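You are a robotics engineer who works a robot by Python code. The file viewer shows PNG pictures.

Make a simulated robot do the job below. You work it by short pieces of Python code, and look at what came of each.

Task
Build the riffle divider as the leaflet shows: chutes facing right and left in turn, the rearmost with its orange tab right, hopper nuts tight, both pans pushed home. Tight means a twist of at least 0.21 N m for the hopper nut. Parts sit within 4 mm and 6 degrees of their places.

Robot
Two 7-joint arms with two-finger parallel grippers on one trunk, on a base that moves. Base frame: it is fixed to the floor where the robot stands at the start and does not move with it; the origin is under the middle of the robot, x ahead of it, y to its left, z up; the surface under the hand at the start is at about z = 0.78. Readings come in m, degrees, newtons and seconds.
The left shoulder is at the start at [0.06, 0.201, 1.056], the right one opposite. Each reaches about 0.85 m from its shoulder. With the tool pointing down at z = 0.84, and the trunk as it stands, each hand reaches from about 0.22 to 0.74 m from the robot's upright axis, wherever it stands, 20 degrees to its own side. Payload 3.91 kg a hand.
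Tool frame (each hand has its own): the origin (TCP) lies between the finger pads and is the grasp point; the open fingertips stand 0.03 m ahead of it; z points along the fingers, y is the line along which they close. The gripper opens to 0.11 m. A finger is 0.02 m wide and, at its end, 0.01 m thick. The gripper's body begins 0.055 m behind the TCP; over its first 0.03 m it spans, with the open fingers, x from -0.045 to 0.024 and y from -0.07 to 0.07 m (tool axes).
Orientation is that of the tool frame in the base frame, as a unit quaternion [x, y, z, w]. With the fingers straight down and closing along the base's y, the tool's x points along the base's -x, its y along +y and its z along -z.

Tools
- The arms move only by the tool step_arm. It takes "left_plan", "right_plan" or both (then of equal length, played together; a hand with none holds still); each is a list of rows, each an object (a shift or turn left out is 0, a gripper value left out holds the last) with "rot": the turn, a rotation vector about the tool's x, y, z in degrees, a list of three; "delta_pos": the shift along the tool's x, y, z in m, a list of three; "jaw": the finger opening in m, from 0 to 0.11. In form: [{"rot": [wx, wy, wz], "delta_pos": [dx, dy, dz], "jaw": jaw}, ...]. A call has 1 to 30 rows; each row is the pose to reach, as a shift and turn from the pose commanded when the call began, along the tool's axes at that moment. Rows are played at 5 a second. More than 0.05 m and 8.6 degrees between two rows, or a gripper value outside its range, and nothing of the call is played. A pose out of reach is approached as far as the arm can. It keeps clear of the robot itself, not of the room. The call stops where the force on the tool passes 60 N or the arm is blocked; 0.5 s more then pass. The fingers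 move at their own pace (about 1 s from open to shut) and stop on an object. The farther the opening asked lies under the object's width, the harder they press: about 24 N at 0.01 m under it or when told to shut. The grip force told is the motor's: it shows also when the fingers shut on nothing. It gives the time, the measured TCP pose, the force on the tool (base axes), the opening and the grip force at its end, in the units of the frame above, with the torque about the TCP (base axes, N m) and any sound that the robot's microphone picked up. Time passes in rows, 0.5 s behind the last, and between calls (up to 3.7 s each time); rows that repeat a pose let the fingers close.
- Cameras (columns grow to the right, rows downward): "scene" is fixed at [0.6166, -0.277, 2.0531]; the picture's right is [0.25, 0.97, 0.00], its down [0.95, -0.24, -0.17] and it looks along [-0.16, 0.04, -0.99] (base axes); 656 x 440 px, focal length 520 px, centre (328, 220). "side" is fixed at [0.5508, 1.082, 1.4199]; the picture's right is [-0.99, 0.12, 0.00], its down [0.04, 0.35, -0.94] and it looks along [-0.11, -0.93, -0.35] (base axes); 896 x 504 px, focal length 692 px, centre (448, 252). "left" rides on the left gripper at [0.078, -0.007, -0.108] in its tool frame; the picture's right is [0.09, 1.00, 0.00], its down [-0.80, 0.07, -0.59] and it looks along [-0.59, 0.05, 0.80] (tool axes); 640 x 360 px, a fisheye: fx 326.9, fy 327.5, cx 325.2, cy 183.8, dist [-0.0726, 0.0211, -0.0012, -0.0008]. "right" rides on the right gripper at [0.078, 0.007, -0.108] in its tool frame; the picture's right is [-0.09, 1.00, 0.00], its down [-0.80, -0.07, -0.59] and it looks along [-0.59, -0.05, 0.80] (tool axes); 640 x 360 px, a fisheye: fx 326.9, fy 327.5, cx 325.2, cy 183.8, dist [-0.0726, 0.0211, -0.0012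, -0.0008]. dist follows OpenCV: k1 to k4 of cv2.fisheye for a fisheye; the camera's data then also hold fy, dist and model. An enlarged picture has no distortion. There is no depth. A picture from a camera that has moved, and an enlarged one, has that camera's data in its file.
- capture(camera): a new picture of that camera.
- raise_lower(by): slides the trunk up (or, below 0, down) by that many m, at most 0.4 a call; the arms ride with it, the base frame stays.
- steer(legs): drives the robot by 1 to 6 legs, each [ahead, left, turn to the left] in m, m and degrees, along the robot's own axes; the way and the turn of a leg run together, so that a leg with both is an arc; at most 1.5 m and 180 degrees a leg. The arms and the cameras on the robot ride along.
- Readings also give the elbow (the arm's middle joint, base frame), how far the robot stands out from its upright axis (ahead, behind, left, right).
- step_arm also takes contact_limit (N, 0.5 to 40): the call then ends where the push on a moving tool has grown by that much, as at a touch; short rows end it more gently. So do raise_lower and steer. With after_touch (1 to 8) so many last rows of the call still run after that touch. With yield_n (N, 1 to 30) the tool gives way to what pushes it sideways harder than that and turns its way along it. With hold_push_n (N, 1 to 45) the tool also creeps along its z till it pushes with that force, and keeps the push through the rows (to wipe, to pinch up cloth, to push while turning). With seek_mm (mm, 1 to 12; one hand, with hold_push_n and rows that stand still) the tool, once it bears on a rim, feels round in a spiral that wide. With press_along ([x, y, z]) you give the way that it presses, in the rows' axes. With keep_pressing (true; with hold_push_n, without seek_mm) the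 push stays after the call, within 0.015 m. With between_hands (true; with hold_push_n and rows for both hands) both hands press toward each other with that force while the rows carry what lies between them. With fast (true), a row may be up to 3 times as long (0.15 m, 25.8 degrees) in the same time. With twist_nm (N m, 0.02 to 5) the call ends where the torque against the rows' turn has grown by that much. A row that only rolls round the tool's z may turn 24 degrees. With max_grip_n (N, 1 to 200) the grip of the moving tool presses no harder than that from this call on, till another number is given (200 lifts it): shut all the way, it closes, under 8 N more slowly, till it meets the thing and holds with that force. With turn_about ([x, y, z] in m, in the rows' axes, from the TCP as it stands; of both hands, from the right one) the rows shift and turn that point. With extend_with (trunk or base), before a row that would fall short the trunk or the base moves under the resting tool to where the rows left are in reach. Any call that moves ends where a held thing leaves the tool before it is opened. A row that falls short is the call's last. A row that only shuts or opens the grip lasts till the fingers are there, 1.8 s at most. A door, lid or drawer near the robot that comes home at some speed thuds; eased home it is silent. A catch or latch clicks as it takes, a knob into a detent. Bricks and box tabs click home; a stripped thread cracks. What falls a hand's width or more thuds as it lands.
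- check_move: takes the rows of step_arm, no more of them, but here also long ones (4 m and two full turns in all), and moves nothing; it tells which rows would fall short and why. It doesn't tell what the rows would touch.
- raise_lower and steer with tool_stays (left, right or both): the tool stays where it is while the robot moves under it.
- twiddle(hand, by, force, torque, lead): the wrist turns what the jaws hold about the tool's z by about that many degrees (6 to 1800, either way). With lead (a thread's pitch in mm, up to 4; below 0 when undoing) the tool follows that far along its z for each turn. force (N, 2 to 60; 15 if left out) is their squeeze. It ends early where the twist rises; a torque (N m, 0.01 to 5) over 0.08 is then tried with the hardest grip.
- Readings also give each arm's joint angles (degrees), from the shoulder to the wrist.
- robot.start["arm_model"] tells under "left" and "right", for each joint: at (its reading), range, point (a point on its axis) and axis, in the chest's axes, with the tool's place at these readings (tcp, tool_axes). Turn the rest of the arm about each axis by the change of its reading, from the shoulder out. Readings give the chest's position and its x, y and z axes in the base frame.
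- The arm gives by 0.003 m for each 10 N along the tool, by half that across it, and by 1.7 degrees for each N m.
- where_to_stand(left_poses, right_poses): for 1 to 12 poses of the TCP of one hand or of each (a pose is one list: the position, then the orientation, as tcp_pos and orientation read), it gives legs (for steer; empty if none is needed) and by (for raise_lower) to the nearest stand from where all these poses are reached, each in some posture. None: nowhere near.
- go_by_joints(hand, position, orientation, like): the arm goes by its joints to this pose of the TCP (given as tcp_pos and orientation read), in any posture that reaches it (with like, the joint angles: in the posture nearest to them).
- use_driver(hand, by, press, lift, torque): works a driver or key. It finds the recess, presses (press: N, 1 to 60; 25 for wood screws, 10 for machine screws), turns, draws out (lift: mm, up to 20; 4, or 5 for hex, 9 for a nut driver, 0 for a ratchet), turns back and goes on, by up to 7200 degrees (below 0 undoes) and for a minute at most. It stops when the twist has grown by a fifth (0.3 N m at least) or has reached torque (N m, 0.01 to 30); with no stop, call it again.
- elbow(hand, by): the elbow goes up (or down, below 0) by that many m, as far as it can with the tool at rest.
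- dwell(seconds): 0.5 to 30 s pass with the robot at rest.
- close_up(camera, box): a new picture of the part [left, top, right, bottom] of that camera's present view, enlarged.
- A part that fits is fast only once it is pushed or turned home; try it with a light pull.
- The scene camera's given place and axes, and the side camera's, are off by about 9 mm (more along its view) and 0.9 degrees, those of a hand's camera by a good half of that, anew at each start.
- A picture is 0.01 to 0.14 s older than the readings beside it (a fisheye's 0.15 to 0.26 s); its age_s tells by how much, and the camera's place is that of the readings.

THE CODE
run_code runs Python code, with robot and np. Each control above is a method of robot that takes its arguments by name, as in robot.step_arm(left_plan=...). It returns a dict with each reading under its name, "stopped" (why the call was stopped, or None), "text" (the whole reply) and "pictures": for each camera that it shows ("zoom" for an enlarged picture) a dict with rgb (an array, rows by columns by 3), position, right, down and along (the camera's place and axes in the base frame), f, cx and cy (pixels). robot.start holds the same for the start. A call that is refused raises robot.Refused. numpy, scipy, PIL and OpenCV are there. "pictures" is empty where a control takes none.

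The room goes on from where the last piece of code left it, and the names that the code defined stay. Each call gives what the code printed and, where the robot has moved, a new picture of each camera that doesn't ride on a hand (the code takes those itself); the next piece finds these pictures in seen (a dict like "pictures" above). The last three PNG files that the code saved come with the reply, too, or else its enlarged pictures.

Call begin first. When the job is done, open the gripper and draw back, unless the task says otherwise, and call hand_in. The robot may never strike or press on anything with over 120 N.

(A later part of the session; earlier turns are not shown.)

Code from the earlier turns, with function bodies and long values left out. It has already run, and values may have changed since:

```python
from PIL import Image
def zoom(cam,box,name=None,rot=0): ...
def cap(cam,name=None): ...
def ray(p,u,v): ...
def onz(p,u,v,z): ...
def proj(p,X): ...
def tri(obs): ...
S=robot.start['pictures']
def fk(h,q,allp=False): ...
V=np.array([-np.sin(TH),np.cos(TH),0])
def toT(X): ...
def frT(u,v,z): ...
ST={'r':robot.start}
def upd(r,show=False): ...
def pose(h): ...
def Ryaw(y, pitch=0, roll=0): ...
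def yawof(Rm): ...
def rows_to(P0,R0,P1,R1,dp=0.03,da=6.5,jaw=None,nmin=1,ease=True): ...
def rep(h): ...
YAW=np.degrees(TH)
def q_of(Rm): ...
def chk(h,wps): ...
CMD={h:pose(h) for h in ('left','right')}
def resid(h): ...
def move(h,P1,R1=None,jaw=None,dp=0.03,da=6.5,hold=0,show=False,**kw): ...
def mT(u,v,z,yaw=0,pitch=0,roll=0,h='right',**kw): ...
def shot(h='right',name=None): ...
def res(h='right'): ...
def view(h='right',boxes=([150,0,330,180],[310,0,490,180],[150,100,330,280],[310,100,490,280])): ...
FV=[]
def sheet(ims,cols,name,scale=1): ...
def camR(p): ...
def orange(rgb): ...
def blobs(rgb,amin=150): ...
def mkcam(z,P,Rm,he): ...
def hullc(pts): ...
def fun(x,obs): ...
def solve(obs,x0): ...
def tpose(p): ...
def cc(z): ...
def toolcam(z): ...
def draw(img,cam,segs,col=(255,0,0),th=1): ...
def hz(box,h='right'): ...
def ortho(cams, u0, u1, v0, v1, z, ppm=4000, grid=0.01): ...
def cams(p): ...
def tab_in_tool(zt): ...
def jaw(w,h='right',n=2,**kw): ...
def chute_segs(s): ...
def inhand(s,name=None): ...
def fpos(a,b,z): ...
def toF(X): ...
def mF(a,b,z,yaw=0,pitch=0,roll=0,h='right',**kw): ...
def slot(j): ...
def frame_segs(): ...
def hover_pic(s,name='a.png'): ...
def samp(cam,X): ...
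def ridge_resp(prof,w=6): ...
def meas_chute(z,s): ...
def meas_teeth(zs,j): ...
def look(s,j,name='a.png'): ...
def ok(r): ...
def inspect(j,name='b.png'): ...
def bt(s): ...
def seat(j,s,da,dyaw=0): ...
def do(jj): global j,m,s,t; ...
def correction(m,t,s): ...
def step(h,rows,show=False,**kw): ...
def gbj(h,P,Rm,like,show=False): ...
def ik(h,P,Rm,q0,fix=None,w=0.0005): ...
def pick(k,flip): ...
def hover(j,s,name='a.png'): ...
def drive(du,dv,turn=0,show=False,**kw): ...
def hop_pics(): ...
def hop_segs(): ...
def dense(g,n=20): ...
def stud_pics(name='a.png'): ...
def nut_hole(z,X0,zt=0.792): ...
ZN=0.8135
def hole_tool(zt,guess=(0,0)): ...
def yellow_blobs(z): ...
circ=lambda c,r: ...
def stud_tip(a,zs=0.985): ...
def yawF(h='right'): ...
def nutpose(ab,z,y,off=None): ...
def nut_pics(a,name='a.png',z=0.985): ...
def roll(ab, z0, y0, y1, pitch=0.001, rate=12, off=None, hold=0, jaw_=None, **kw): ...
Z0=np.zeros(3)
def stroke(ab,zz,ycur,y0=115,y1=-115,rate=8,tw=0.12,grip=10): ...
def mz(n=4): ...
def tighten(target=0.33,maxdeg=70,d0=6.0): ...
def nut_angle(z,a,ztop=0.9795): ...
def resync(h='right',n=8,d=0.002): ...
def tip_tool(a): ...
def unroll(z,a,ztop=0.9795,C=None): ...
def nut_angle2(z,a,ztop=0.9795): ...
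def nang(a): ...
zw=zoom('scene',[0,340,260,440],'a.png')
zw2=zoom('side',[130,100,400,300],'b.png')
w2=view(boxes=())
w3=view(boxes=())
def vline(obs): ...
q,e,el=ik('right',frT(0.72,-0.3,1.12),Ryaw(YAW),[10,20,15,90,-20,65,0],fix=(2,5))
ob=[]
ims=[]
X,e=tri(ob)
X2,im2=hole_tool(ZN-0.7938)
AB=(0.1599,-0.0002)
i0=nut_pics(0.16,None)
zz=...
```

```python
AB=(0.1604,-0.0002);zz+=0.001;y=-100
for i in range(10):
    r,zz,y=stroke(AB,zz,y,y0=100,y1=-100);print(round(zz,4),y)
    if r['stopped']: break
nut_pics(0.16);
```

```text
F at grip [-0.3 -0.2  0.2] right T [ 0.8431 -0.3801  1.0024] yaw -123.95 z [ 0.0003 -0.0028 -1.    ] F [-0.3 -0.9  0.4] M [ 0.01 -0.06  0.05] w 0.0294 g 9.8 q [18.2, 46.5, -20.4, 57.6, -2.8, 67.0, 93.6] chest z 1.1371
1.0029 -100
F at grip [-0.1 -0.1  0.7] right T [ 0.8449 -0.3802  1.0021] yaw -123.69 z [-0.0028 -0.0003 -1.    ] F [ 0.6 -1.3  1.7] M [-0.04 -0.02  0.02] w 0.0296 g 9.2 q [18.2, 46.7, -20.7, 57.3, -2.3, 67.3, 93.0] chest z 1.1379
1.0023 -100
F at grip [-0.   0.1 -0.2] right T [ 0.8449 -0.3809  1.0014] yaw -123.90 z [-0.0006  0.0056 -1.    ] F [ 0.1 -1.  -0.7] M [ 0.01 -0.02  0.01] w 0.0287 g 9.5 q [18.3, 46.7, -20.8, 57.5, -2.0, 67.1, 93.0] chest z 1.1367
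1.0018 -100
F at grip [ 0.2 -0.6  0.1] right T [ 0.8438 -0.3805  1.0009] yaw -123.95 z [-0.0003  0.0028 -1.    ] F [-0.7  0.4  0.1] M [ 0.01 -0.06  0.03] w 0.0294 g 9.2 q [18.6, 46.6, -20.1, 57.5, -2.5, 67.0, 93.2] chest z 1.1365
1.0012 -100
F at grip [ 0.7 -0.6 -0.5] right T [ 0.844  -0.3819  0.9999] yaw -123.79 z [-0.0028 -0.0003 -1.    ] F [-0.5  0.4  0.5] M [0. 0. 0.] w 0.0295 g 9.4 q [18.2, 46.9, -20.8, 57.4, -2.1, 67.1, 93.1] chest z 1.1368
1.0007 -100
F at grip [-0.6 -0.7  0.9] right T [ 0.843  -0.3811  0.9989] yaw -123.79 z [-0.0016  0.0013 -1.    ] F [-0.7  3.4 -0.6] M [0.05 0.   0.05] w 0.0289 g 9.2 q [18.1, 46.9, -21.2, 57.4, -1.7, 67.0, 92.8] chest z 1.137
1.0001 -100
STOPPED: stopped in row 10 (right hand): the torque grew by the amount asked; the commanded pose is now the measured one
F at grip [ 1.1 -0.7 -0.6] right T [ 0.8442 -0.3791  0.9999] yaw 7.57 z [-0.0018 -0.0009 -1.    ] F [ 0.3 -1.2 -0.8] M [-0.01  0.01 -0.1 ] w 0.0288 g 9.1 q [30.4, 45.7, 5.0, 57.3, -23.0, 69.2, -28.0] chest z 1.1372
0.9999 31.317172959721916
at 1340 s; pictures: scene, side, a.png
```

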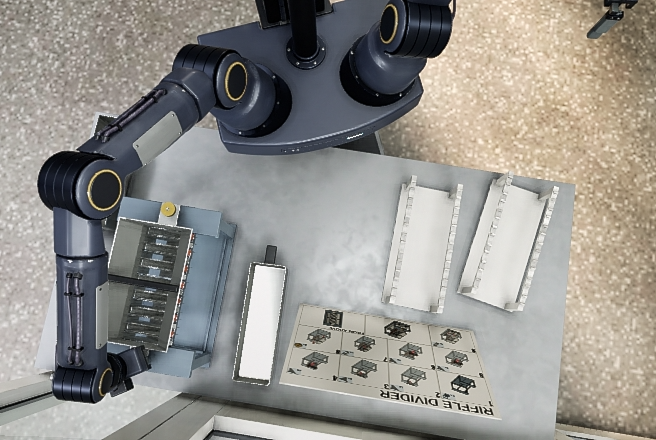

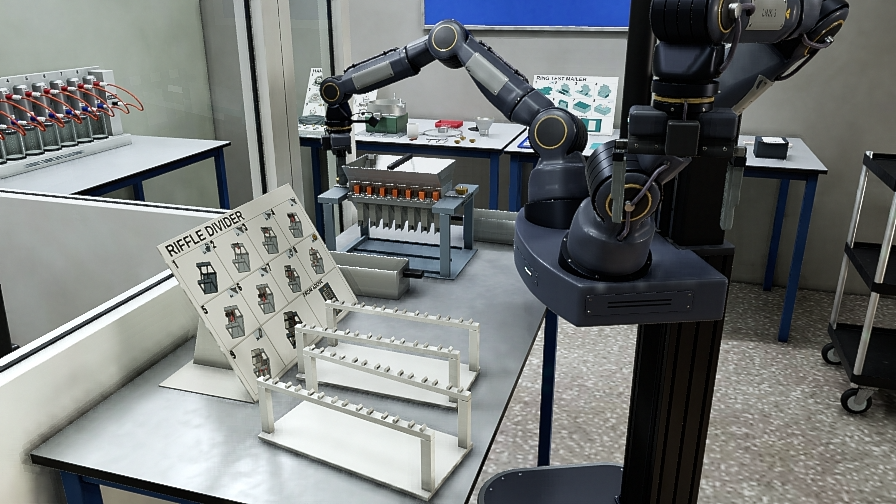

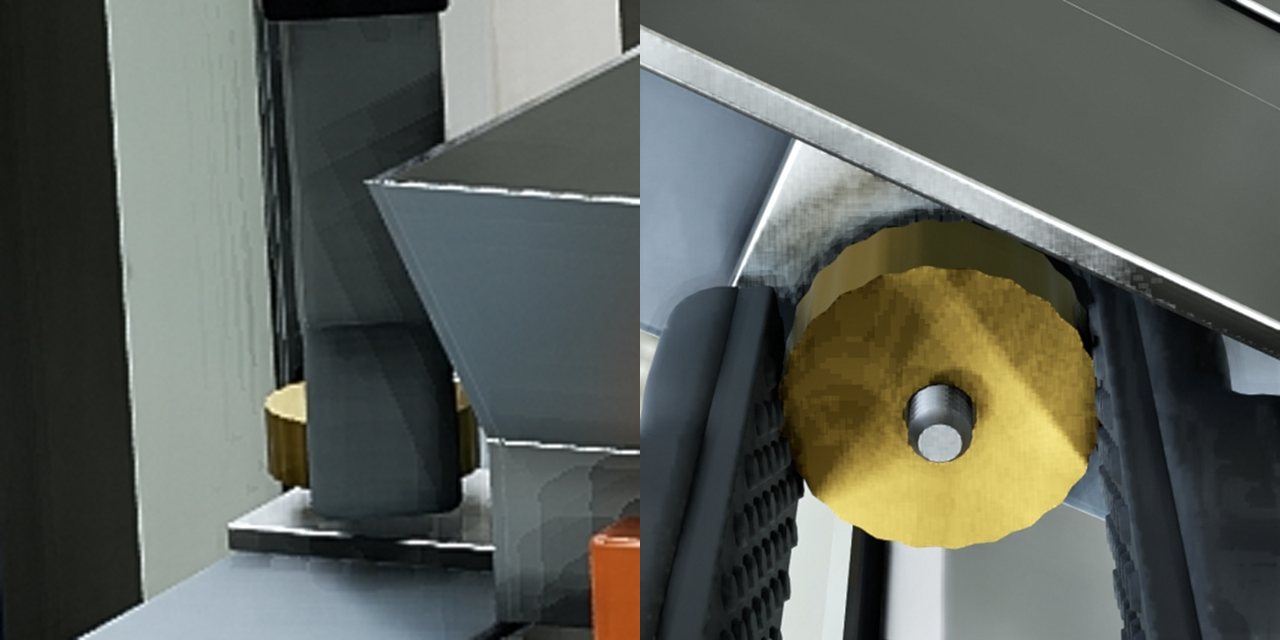

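```python
ok(jaw(0.035,n=2));y=yawF()
ok(move('right',*nutpose(AB,0.999,y,Z0),contact_limit=3))
ok(roll(AB,0.999,y,90,pitch=0,rate=15,off=Z0,hold=3)[0])
resync(n=6)
ok(move('right',*nutpose(AB,0.9982,90,Z0),hold=3,contact_limit=3))
na=nang(0.16);print(na);AB=(0.16+na[3][0]*1e-3,-0.0002)
ok(move('right',*nutpose(AB,0.9982,90,Z0),hold=2))
r=ok(jaw(0.0,n=4,max_grip_n=200));print(r['right_width'],mz(),nang(0.16),toT(r['right_wrist_force']))
prev=nang(0.16)[0];tot=0
for k in range(16):
    r=step('right',[{'rot':[0,0,1.0*i]} for i in range(1,7)]);m0=r['right_torque'][2];na=nang(0.16)
    d=(prev-na[0]+3)%15-3;prev=na[0];tot+=d
    print(round(yawF(),1),'Mz',m0,'w',r['right_width'],'nut moved',round(d,1),round(tot,1),na[1],toT(r['right_wrist_force']).round(1))
    if m0>0.3 or r['stopped'] or (d<2 and k>1): break
```

```text
resync [-0.58 -1.57 -0.15  0.06  0.1   0.18] [0.18 0.58 0.5  0.   0.   0.  ]
(0.78, 0.143, np.float64(15.18), array([-0.09,  0.77]))
0.0283 0.025 (0.66, 0.145, np.float64(15.15), array([-0.02,  0.56])) [ 0.0525 -0.6303  3.3   ]
84.0 Mz 0.18 w 0.0283 nut moved 5.9 5.9 0.137 [ 1.3 -0.7  1.2]
78.0 Mz 0.16 w 0.0283 nut moved 5.8 11.8 0.145 [0.5 0.4 2.6]
72.0 Mz 0.19 w 0.0283 nut moved 5.9 17.6 0.139 [ 0.6 -0.8  2.5]
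66.0 Mz 0.17 w 0.0283 nut moved 5.7 23.3 0.144 [ 0.1 -0.3  3.3]
60.0 Mz 0.22 w 0.0283 nut moved 6.1 29.3 0.149 [ 1.6 -0.9  2.4]
54.0 Mz 0.21 w 0.0283 nut moved 5.8 35.2 0.141 [ 0.5 -0.3  0. ]
48.0 Mz 0.16 w 0.0283 nut moved 5.9 41.1 0.142 [ 0.4 -1.   1.8]
42.0 Mz 0.31 w 0.0283 nut moved 5.9 47.0 0.147 [ 0.8 -0.4  2.8]
at 1363 s; pictures: scene, side, 1369_zoom.png, 1371_zoom.png, 1373_zoom.png
```

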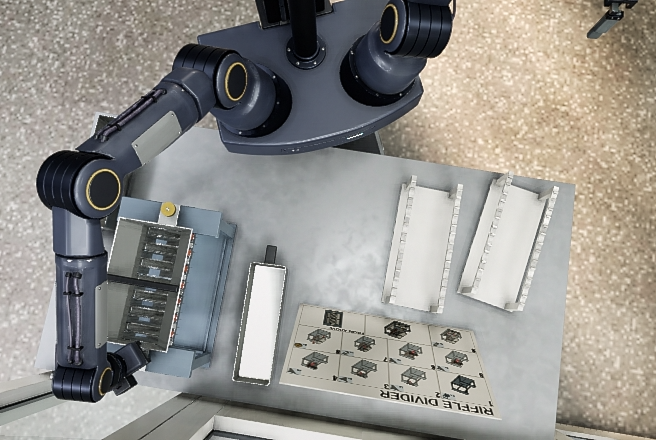

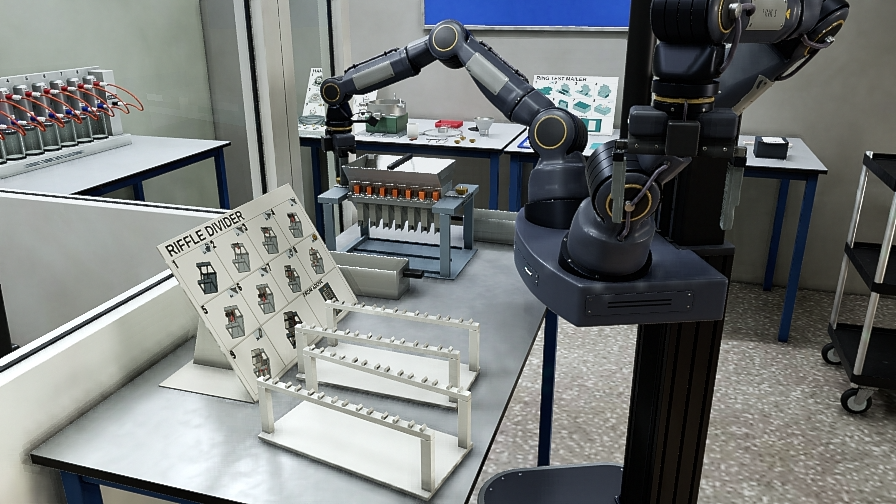

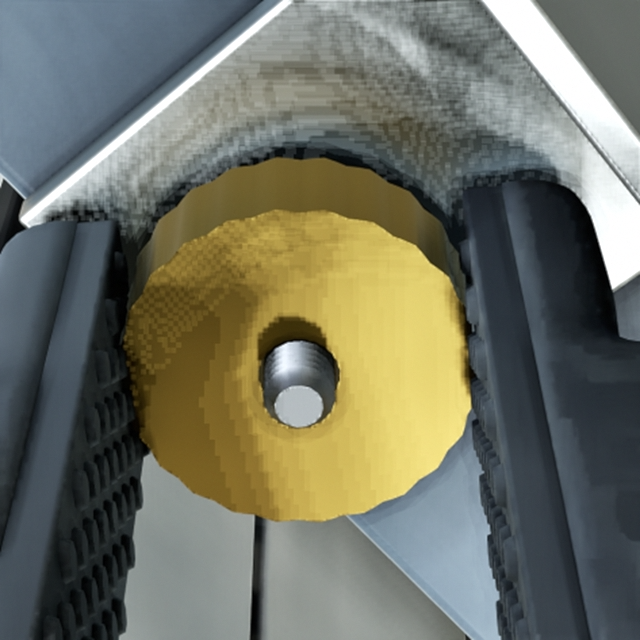

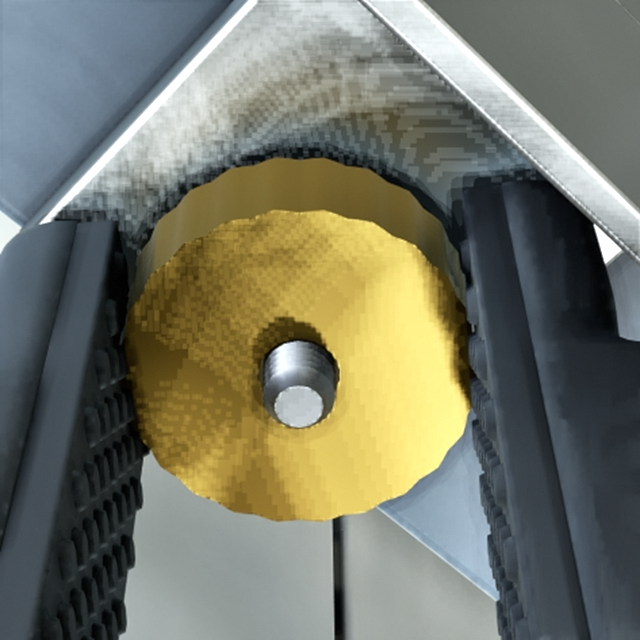

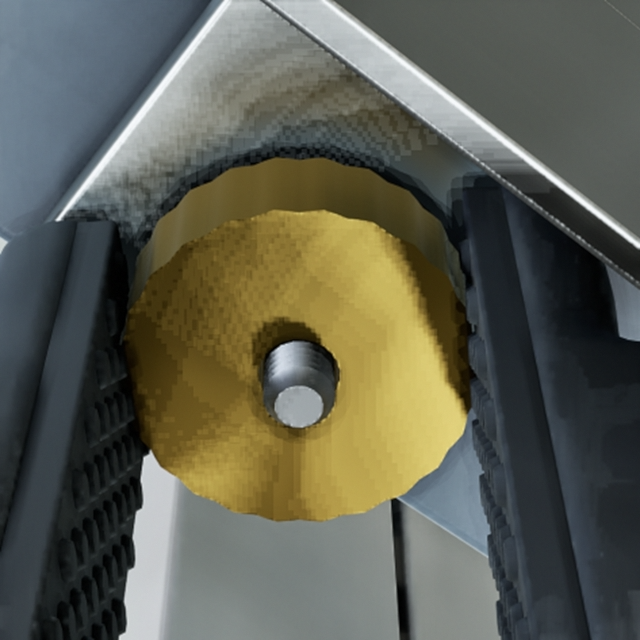

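```python
ok(jaw(0.035,n=2));y=yawF()
ok(roll(AB,0.9982,y,y+60,pitch=0,rate=15,off=Z0,hold=3)[0])
r=ok(jaw(0.0,n=4,max_grip_n=200));print(r['right_width'],mz(),nang(0.16),toT(r['right_wrist_force']))
prev=nang(0.16)[0]
for k in range(12):
    y0=yawF()
    r=step('right',[{'rot':[0,0,0.5*i]} for i in range(1,11)],twist_nm=0.34);m0=r['right_torque'][2];na=nang(0.16)
    d=(prev-na[0]+3)%15-3;prev=na[0];tot+=d
    print(round(y0-yawF(),1),'Mz',m0,'w',r['right_width'],'nut moved',round(d,1),round(tot,1),na[1],toT(r['right_wrist_force']).round(1))
    if r['stopped'] and d<1.3: break
    if not r['stopped']: upd(robot.dwell(seconds=1))
```

```text
0.0284 0.0325 (13.6, 0.143, np.float64(15.17), array([-0.32,  0.93])) [-0.1313  0.0525 -0.3   ]
5.0 Mz 0.25 w 0.0285 nut moved 4.2 51.2 0.141 [-1.1 -1.1  0.1]
5.0 Mz 0.31 w 0.0285 nut moved 4.5 55.8 0.142 [0.1 0.2 0.7]
5.0 Mz 0.34 w 0.0285 nut moved 4.7 60.4 0.143 [ 0.5 -0.7 -0.3]
5.0 Mz 0.2 w 0.0287 nut moved 3.3 63.7 0.145 [-0.9 -0.4  0. ]
5.0 Mz 0.27 w 0.0291 nut moved 2.1 65.9 0.146 [-0.6  0.5  0. ]
5.0 Mz 0.23 w 0.029 nut moved 1.3 67.2 0.146 [ 0.1 -0.1 -1.2]
5.0 Mz 0.15 w 0.029 nut moved 0.8 68.0 0.142 [-0.7 -0.4 -0.2]
5.0 Mz 0.08 w 0.029 nut moved 0.2 68.2 0.151 [ 1.8 -0.2 -0.3]
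5.0 Mz -0.01 w 0.0284 nut moved 0.1 68.4 0.145 [-0.4 -0.4  0.6]
5.0 Mz 0.25 w 0.0286 nut moved 0.8 69.2 0.141 [ 0.7 -0.3 -0.3]
5.0 Mz 0.33 w 0.0286 nut moved 1.8 70.9 0.143 [ 0.8  0.4 -0.9]
5.0 Mz 0.38 w 0.0286 nut moved 4.3 75.2 0.142 [ 0.5 -1.   0.6]
at 1417 s; pictures: scene, side, 1412_zoom.png, 1415_zoom.png, 1418_zoom.png
```

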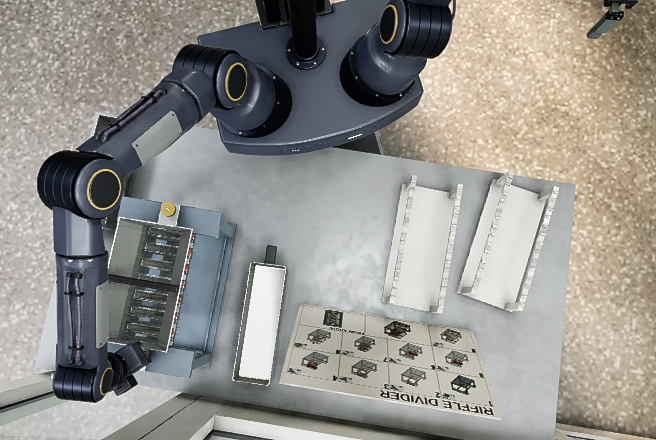

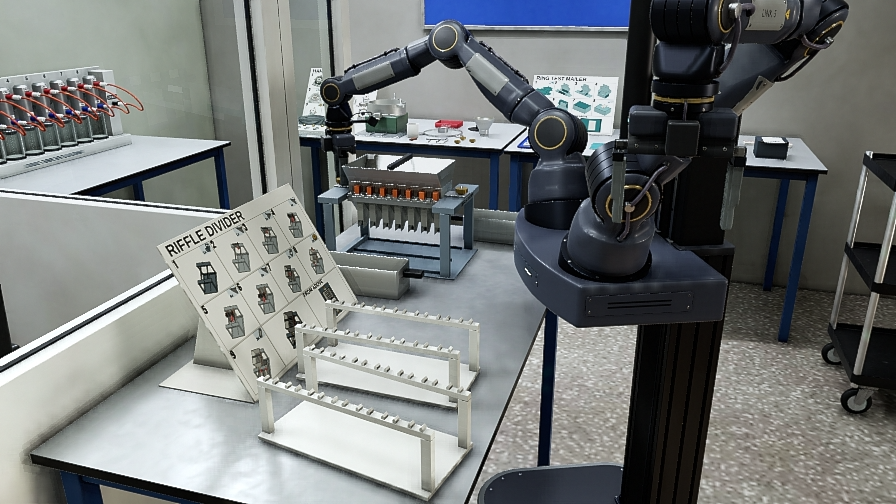

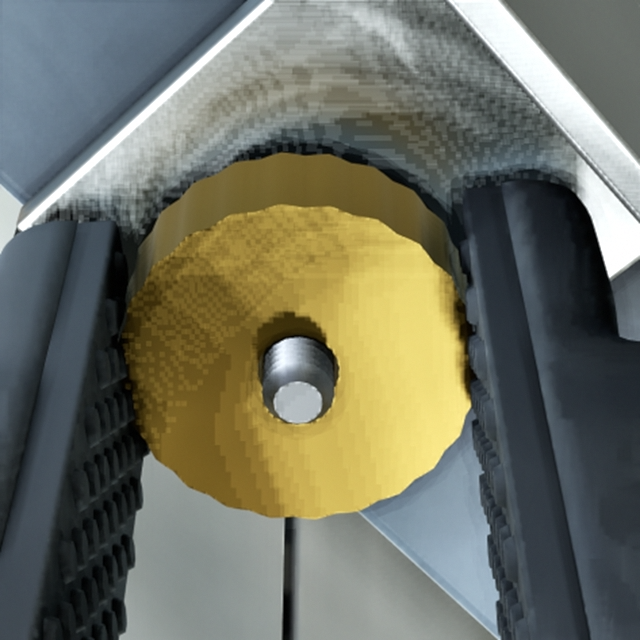

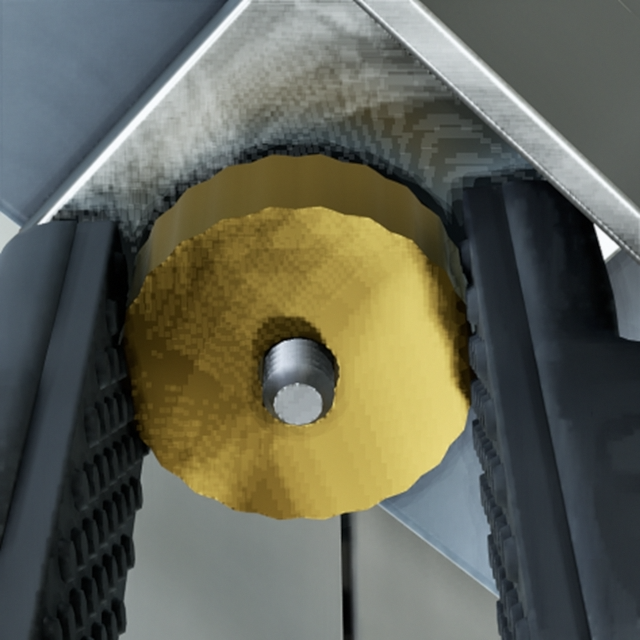

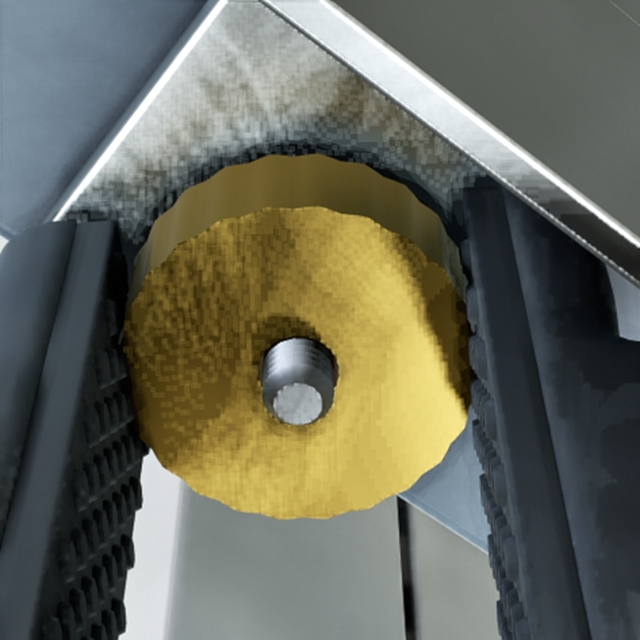

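```python
ok(jaw(0.035,n=2));P=CMD['right'][0].copy()
ok(move('right',P+[0,0,0.085],dp=0.012,contact_limit=5))
ok(mF(0.05,0.03,1.11,0));ok(mT(0.66,-0.3,1.12,0))
ok(drive(-0.14,0.0))
ok(mT(0.58,-0.2,1.10,0,jaw=0.11))
q,e,el=ik('right',frT(0.58,-0.18,1.08),Ryaw(YAW),[10,20,15,90,-20,65,0],fix=(2,15));print(q,e)
ok(gbj('right',frT(0.58,-0.18,1.08),Ryaw(YAW),q));res()
PV=[]
for a in [(0.58,-0.17,1.04,0),(0.68,-0.17,1.08,0),(0.40,-0.38,1.0,0),(0.37,-0.58,1.0,0),(0.48,-0.60,1.08,0)]:
    ok(mT(a[0],a[1],1.09,a[3]));ok(mT(*a,hold=3));res();PV.append(view());ok(mT(a[0],a[1],1.09,a[3]))
rep('right')
sheet([p['rgb'] for p in PV],2,'a.png')
```

```text
base [ 0.0119 -0.1347] -0.2
[ 12.1458  29.8572  14.9995  86.2407 -29.7016  68.0875  36.3563] 1.3999383701548429e-07
res mm [ 0.5 -0.7 -0.8] deg [0.11 0.02 0.02] F [1.1 0.2 0.4] w 0.11 g 0.1
res mm [-1.1 -0.4  0.3] deg [0.09 0.14 0.02] F [0.1 0.8 0.9] w 0.11 g 0.0
res mm [-1.5  0.3 -0.5] deg [0.09 0.14 0.02] F [-0.9  0.3 -0.1] w 0.11 g 0.0
res mm [-0.4 -1.4 -0.5] deg [0.11 0.02 0.02] F [-0.2 -0.4 -0.2] w 0.11 g 0.0
res mm [ 0.3 -0.  -1. ] deg [0.11 0.02 0.02] F [-0.4 -0.3  0.5] w 0.11 g 0.0
res mm [-0.9 -1.   1. ] deg [0.2  0.16 0.02] F [-0.1  0.7  0.1] w 0.11 g 0.1
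right T [ 0.4799 -0.6     1.0912] yaw -23.18 z [-0.0004  0.002  -1.    ] F [ 0.6  0.2 -0.3] M [0.02 0.01 0.  ] w 0.11 g 0.1 q [46.9, 12.9, -17.1, 85.1, -5.7, 64.8, -38.1] chest z 1.1371
at 1453 s; pictures: scene, side, a.png
```

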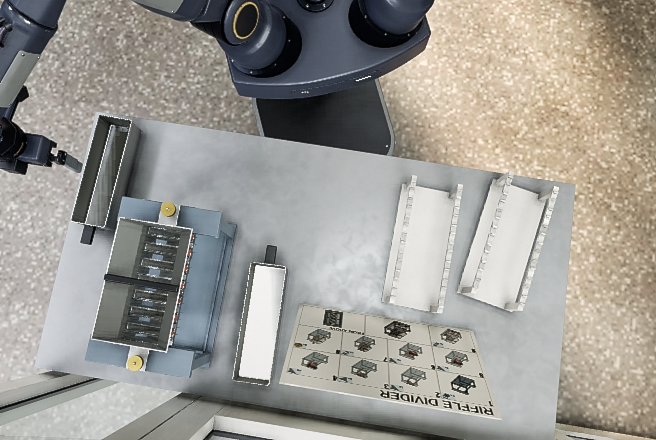

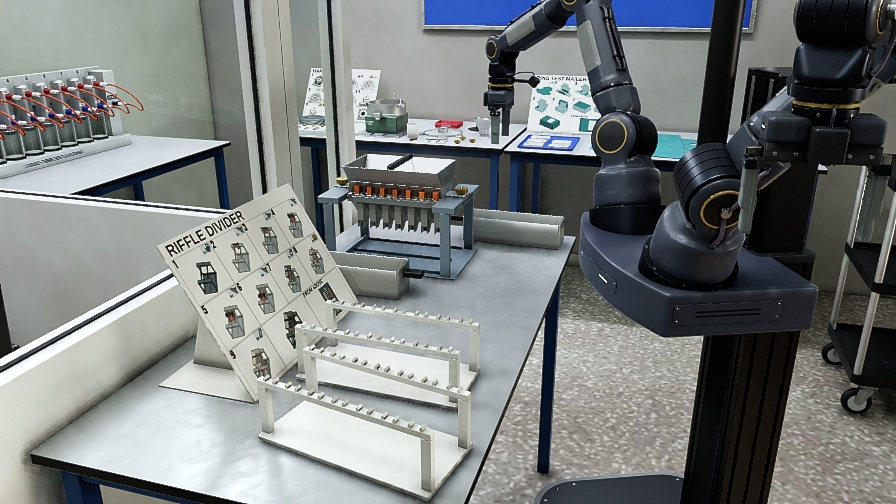

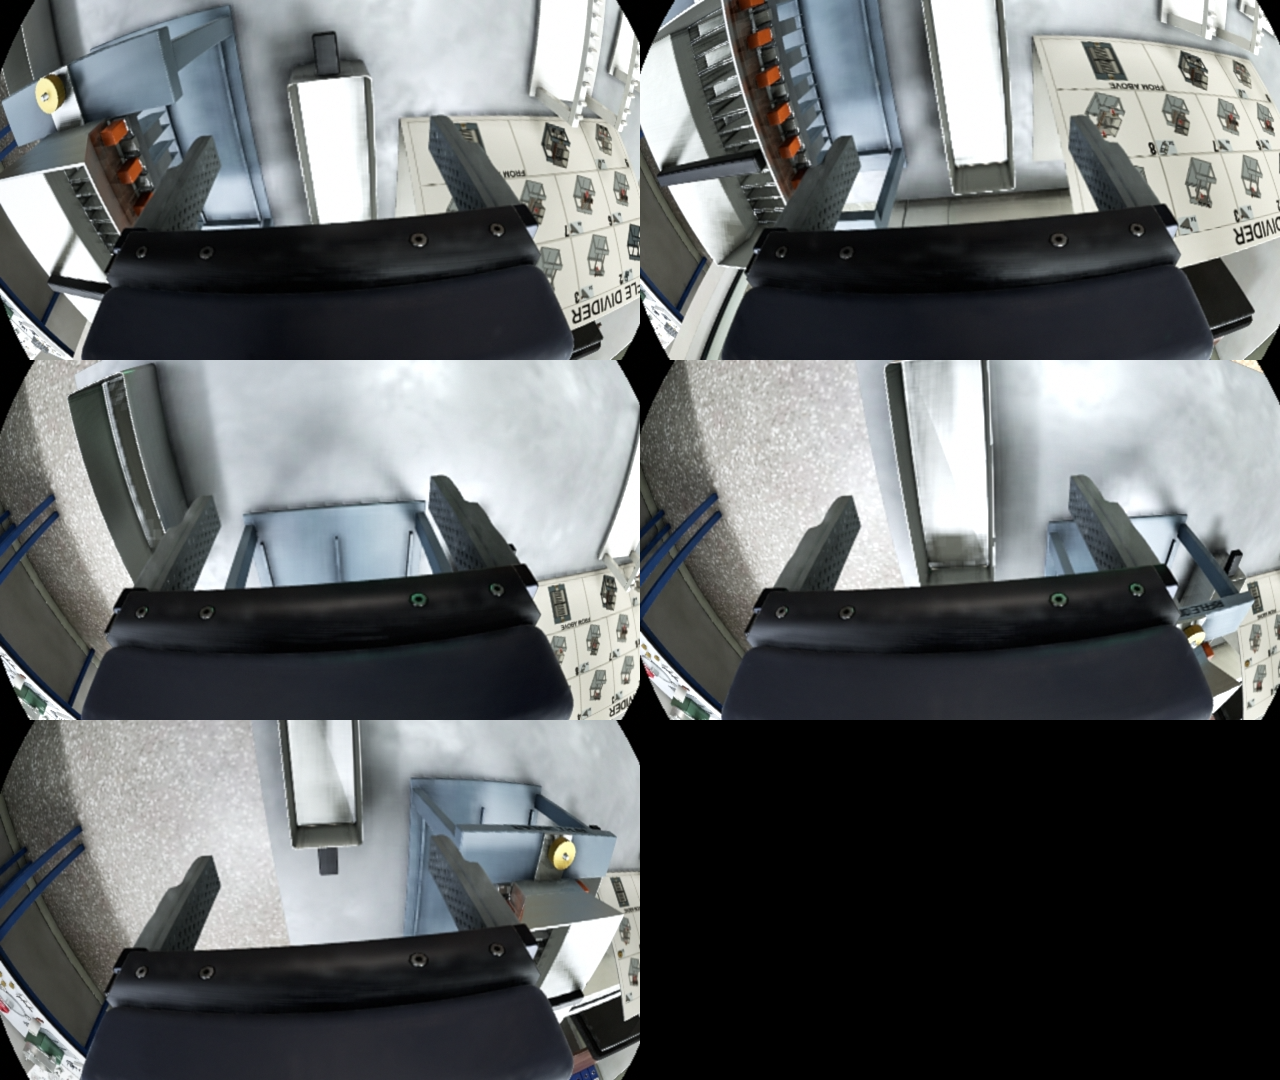

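```python
sheet([ortho(cams(p),0.50,0.90,-0.23,-0.11,0.845,2800,0.02) for p in PV[:2]]+[ortho(cams(p),0.26,0.66,-0.66,-0.54,0.845,2800,0.02) for p in PV[3:5]],4,'a.png')
sheet([ortho(cams(PV[2]),0.48,0.60,-0.51,-0.25,0.785,5000,0.01),ortho(cams(PV[2]),0.48,0.60,-0.51,-0.25,0.793,5000,0.01)],1,'b.png')
b=proj(S['side'],frT(0.62,-0.3,0.84))[0];zoom('side',[b[0]-100,b[1]-56,b[0]+100,b[1]+56],'c.png');
```

```text
at 1453 s; pictures: a.png, b.png, c.png
```

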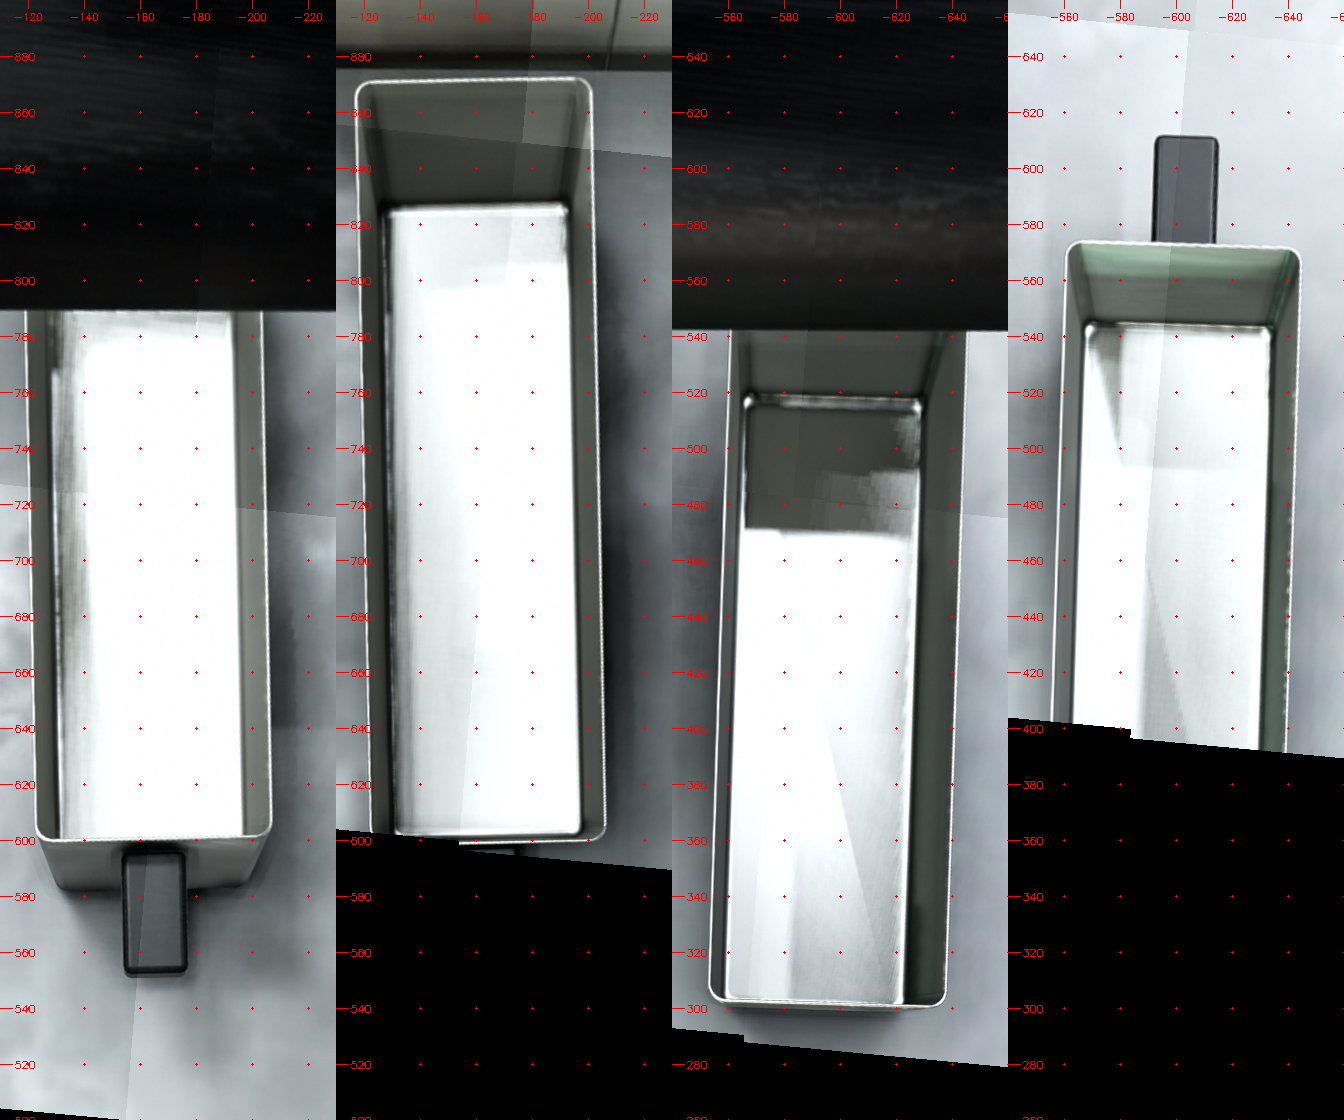

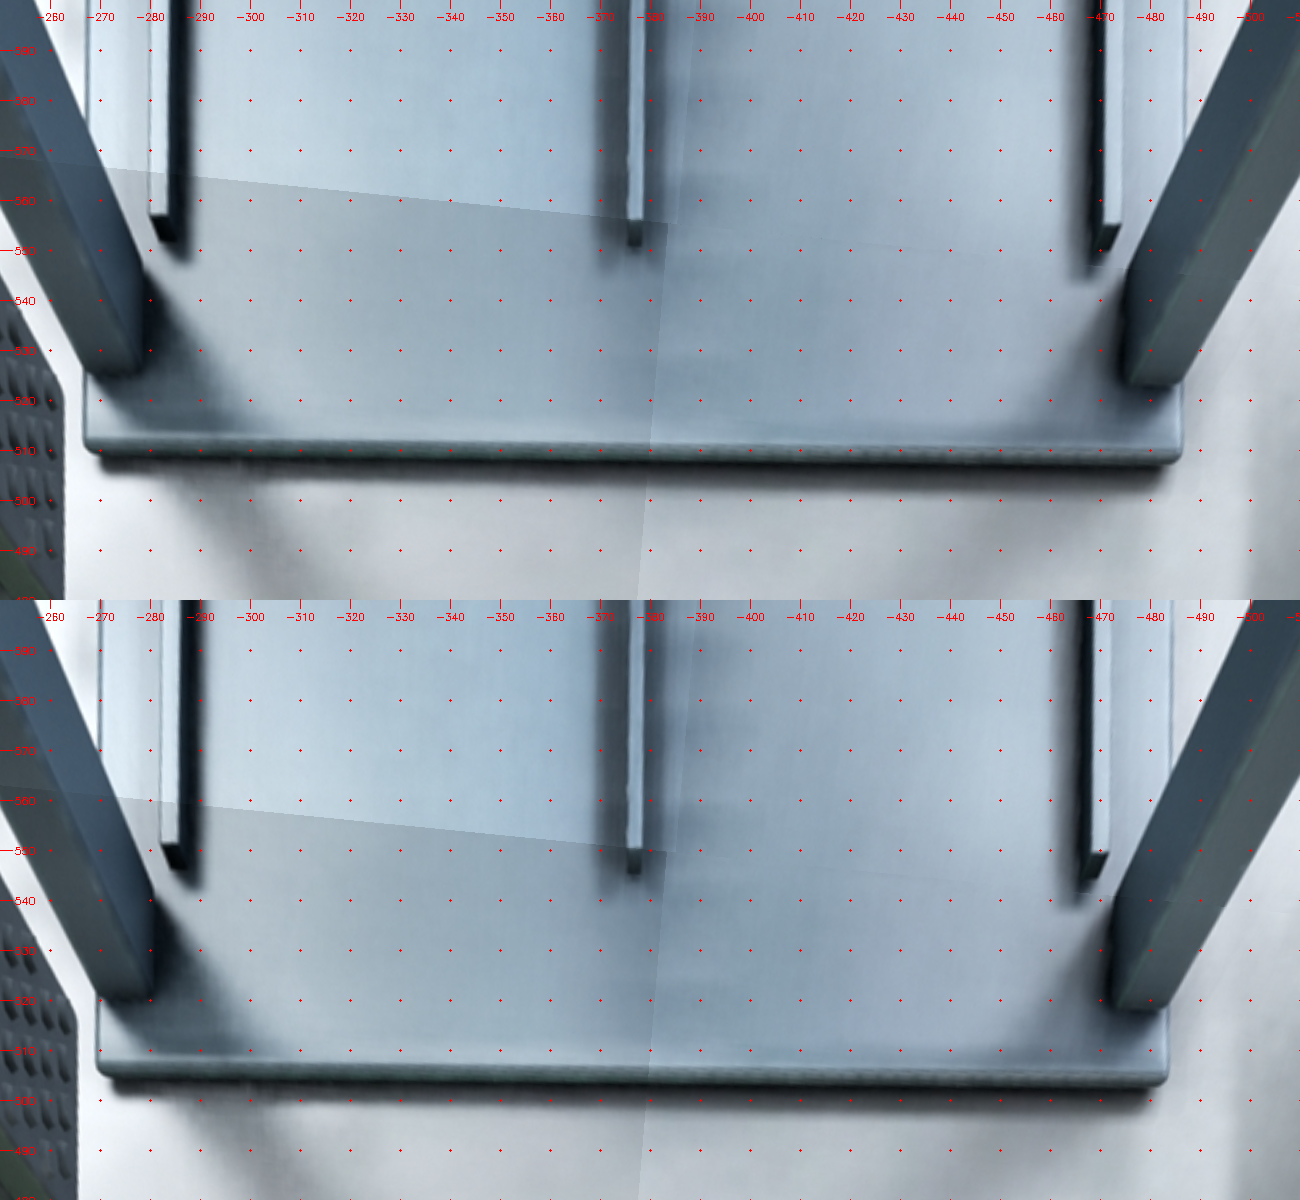

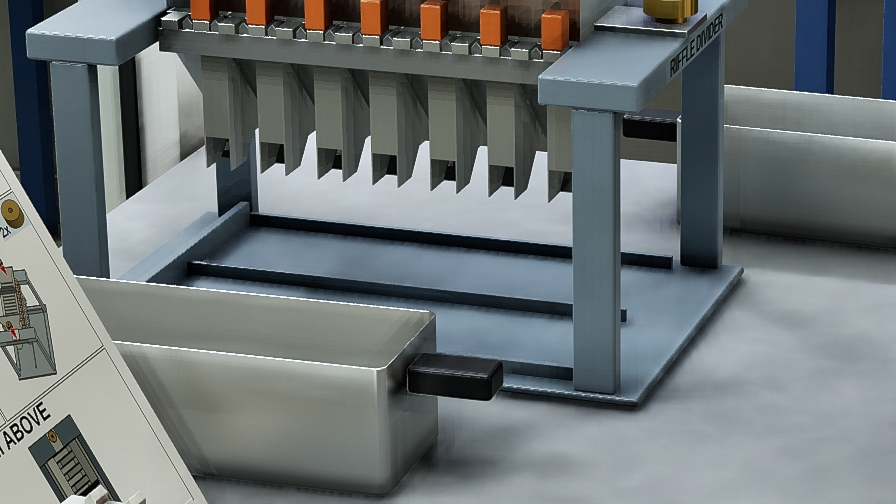

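```python
print('leaflet low corner',toT(tri([(cc(PV[1]),393,37),(cc(PV[0]),400,118)])[0]))
print('leaflet top corner',toT(tri([(S['scene'],279,383),(zw2,507,211)])[0]),'low',toT(onz(S['scene'],300,305,0.785)))
o,d=ray(cc(PV[1]),425,165);
for zt in (0.85,0.9,0.95): print(toT(o+d*(zt-o[2])/d[2]))
b=proj(S['side'],frT(0.62,-0.3,0.84))[0];zs=zoom('side',[b[0]-100,b[1]-56,b[0]+100,b[1]+56])
def onv(p,u,v,vv):
    o,d=ray(p,u,v);return toT(o+d*(vv-o@V)/(d@V))
print('rim corner',onv(zs,385,367,-0.1235),'bottom',onv(zs,385,493,-0.1235),'handle top',onv(zs,490,372,-0.154),'handle bottom',onv(zs,490,401,-0.154))
print('chute tip',onv(zs,551,203,-0.35),'bar underside',onv(zs,634,112,-0.268),'bar top',onv(zs,634,84,-0.268),'plate',onv(zs,637,402,-0.268))
ims=[ortho(cams(p),0.54,0.62,-0.20,-0.13,z,6000,0.01) for z in (0.835,) for p in (PV[0],)]+[ortho(cams(PV[4]),0.56,0.64,-0.64,-0.57,0.835,6000,0.01),ortho(cams(FV[3]),0.79,0.87,-0.42,-0.35,0.786,6000,0.01),ortho(cams(FV[2]),0.79,0.87,-0.42,-0.35,0.786,6000,0.01)]
sheet(ims,4,'a.png')
```

```text
leaflet low corner [ 0.6802 -0.0788  0.7779]
leaflet top corner [ 0.8244 -0.0825  1.0369] low [ 0.6774 -0.0797  0.785 ]
[ 0.8343 -0.0506  0.85  ]
[ 0.8006 -0.0667  0.9   ]
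[ 0.767  -0.0828  0.95  ]
rim corner [ 0.5911 -0.1235  0.8436] bottom [ 0.5929 -0.1235  0.775 ] handle top [ 0.5466 -0.154   0.8341] handle bottom [ 0.5469 -0.154   0.8184]
chute tip [ 0.5762 -0.35    0.8562] bar underside [ 0.5046 -0.268   0.9402] bar top [ 0.5047 -0.268   0.9553] plate [ 0.5025 -0.268   0.7774]
at 1453 s; pictures: a.png
```

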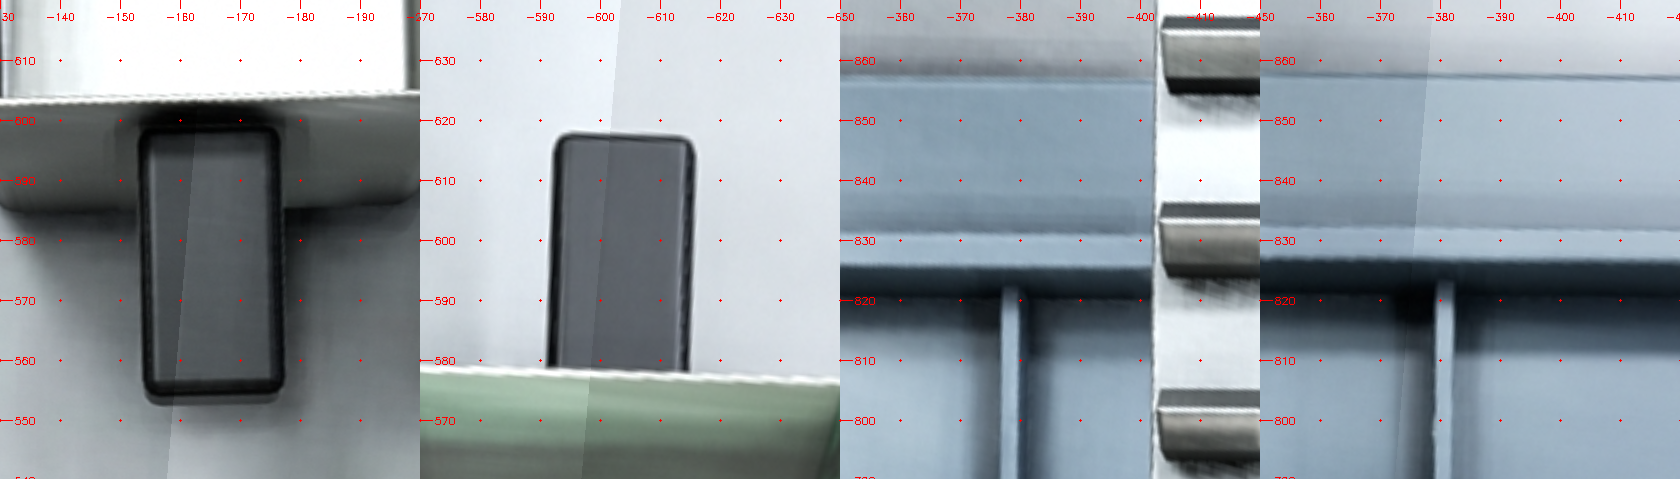

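```python
ok(mT(0.55,-0.3,1.10,0));ok(mT(0.62,-0.17,1.08,0,jaw=0.098))
PU,PVv,PY=0.728,-0.1618,1.2
ok(mT(PU,PVv,1.0,PY,dp=0.02));ok(mT(PU,PVv,0.895,PY,dp=0.012,hold=3,contact_limit=4));res()
def pan_segs(zr,x0=0.128,x1=-0.144):
    return [dense([[x0,.042,zr],[x0,-.042,zr],[x1,-.042,zr],[x1,.042,zr],[x0,.042,zr]])]
def pan_pic(zr,name='a.png'):
    zs=[hz([170,0,470,240])];im=draw(zs[0]['rgb'].copy(),toolcam(zs[0]),pan_segs(zr))
    if name: Image.fromarray(im).save(name)
    return im
pan_pic(0.895-0.848);rep('right')
```

```text
res mm [-0.1  0.3 -0.2] deg [ 0.11  0.02 -0.26] F [-0.1 -0.9  0.4] w 0.0981 g 0.1
right T [ 0.7279 -0.1615  0.8948] yaw -22.26 z [-0.0004  0.002  -1.    ] F [-0.1 -0.9  0.4] M [-0.03 -0.01  0.  ] w 0.0981 g 0.1 q [10.4, 67.7, -1.6, 46.2, -20.4, 63.5, 20.0] chest z 1.1367
at 1466 s; pictures: scene, side, a.png
```

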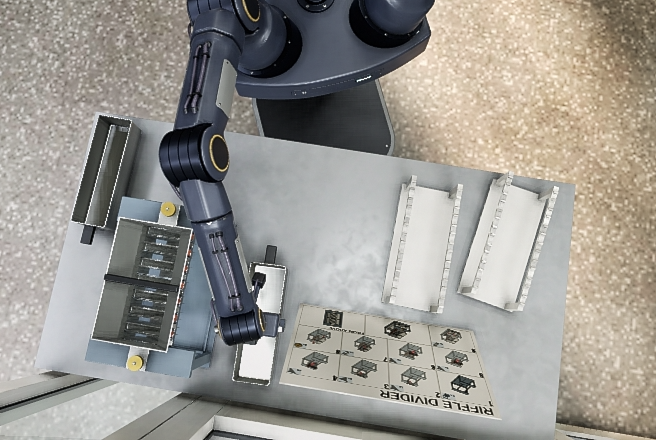

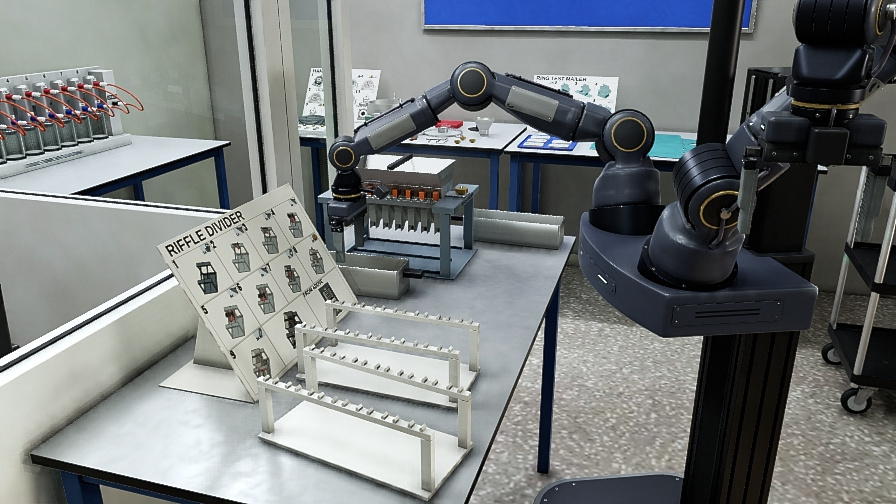

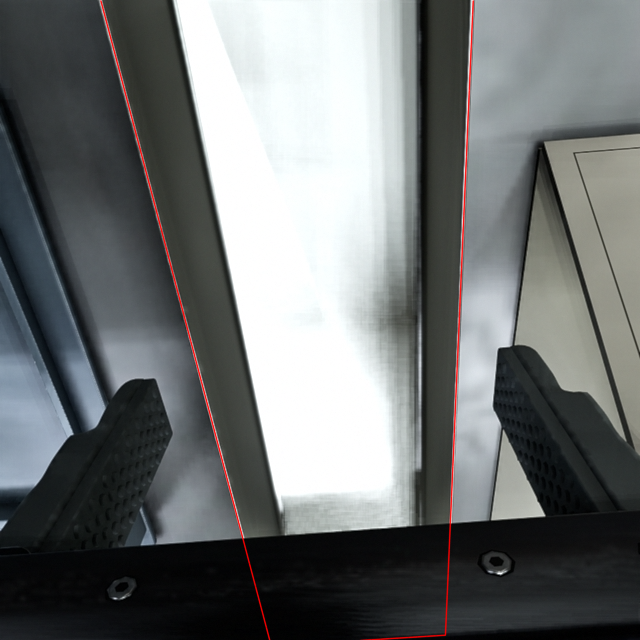

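```python
ZPN=0.842
ok(mT(PU,PVv,ZPN,PY,dp=0.008,hold=2,contact_limit=4));res()
r=ok(jaw(0.0,n=4,max_grip_n=200));res()
i0=pan_pic(ZPN-0.848,None)
ok(mT(PU,PVv,ZPN+0.015,PY,dp=0.003,hold=4));res();rep('right');print(ST['r'].get('right_mean force'))
i1=pan_pic(ZPN-0.848,None);sheet([i0,i1],2,'a.png')
b=proj(S['side'],frT(0.64,-0.2,0.84))[0];zoom('side',[b[0]-100,b[1]-56,b[0]+100,b[1]+56],'b.png');
```

```text
res mm [-0.8 -0.8 -1.4] deg [ 0.11  0.02 -0.26] F [-0.9  0.9 -0.9] w 0.0981 g 0.1
res mm [-1.  -0.6 -1. ] deg [ 0.09  0.14 -0.26] F [ 0.6 -0.5 -0.5] w 0.0836 g 24.0
res mm [-0.7 -0.1  1.3] deg [-0.14  0.09 -0.26] F [ 0.1 -0.3 -2. ] w 0.0836 g 24.7
right T [ 0.7273 -0.1619  0.8583] yaw -22.26 z [-0.0015 -0.0024 -1.    ] F [ 0.1 -0.3 -2. ] M [-0.01 -0.04  0.04] w 0.0836 g 24.7 q [12.1, 71.7, 0.1, 44.6, -22.6, 61.3, 20.8] chest z 1.1367
[-0.22, -0.34, -2.15]
at 1473 s; pictures: scene, side, a.png, b.png
```

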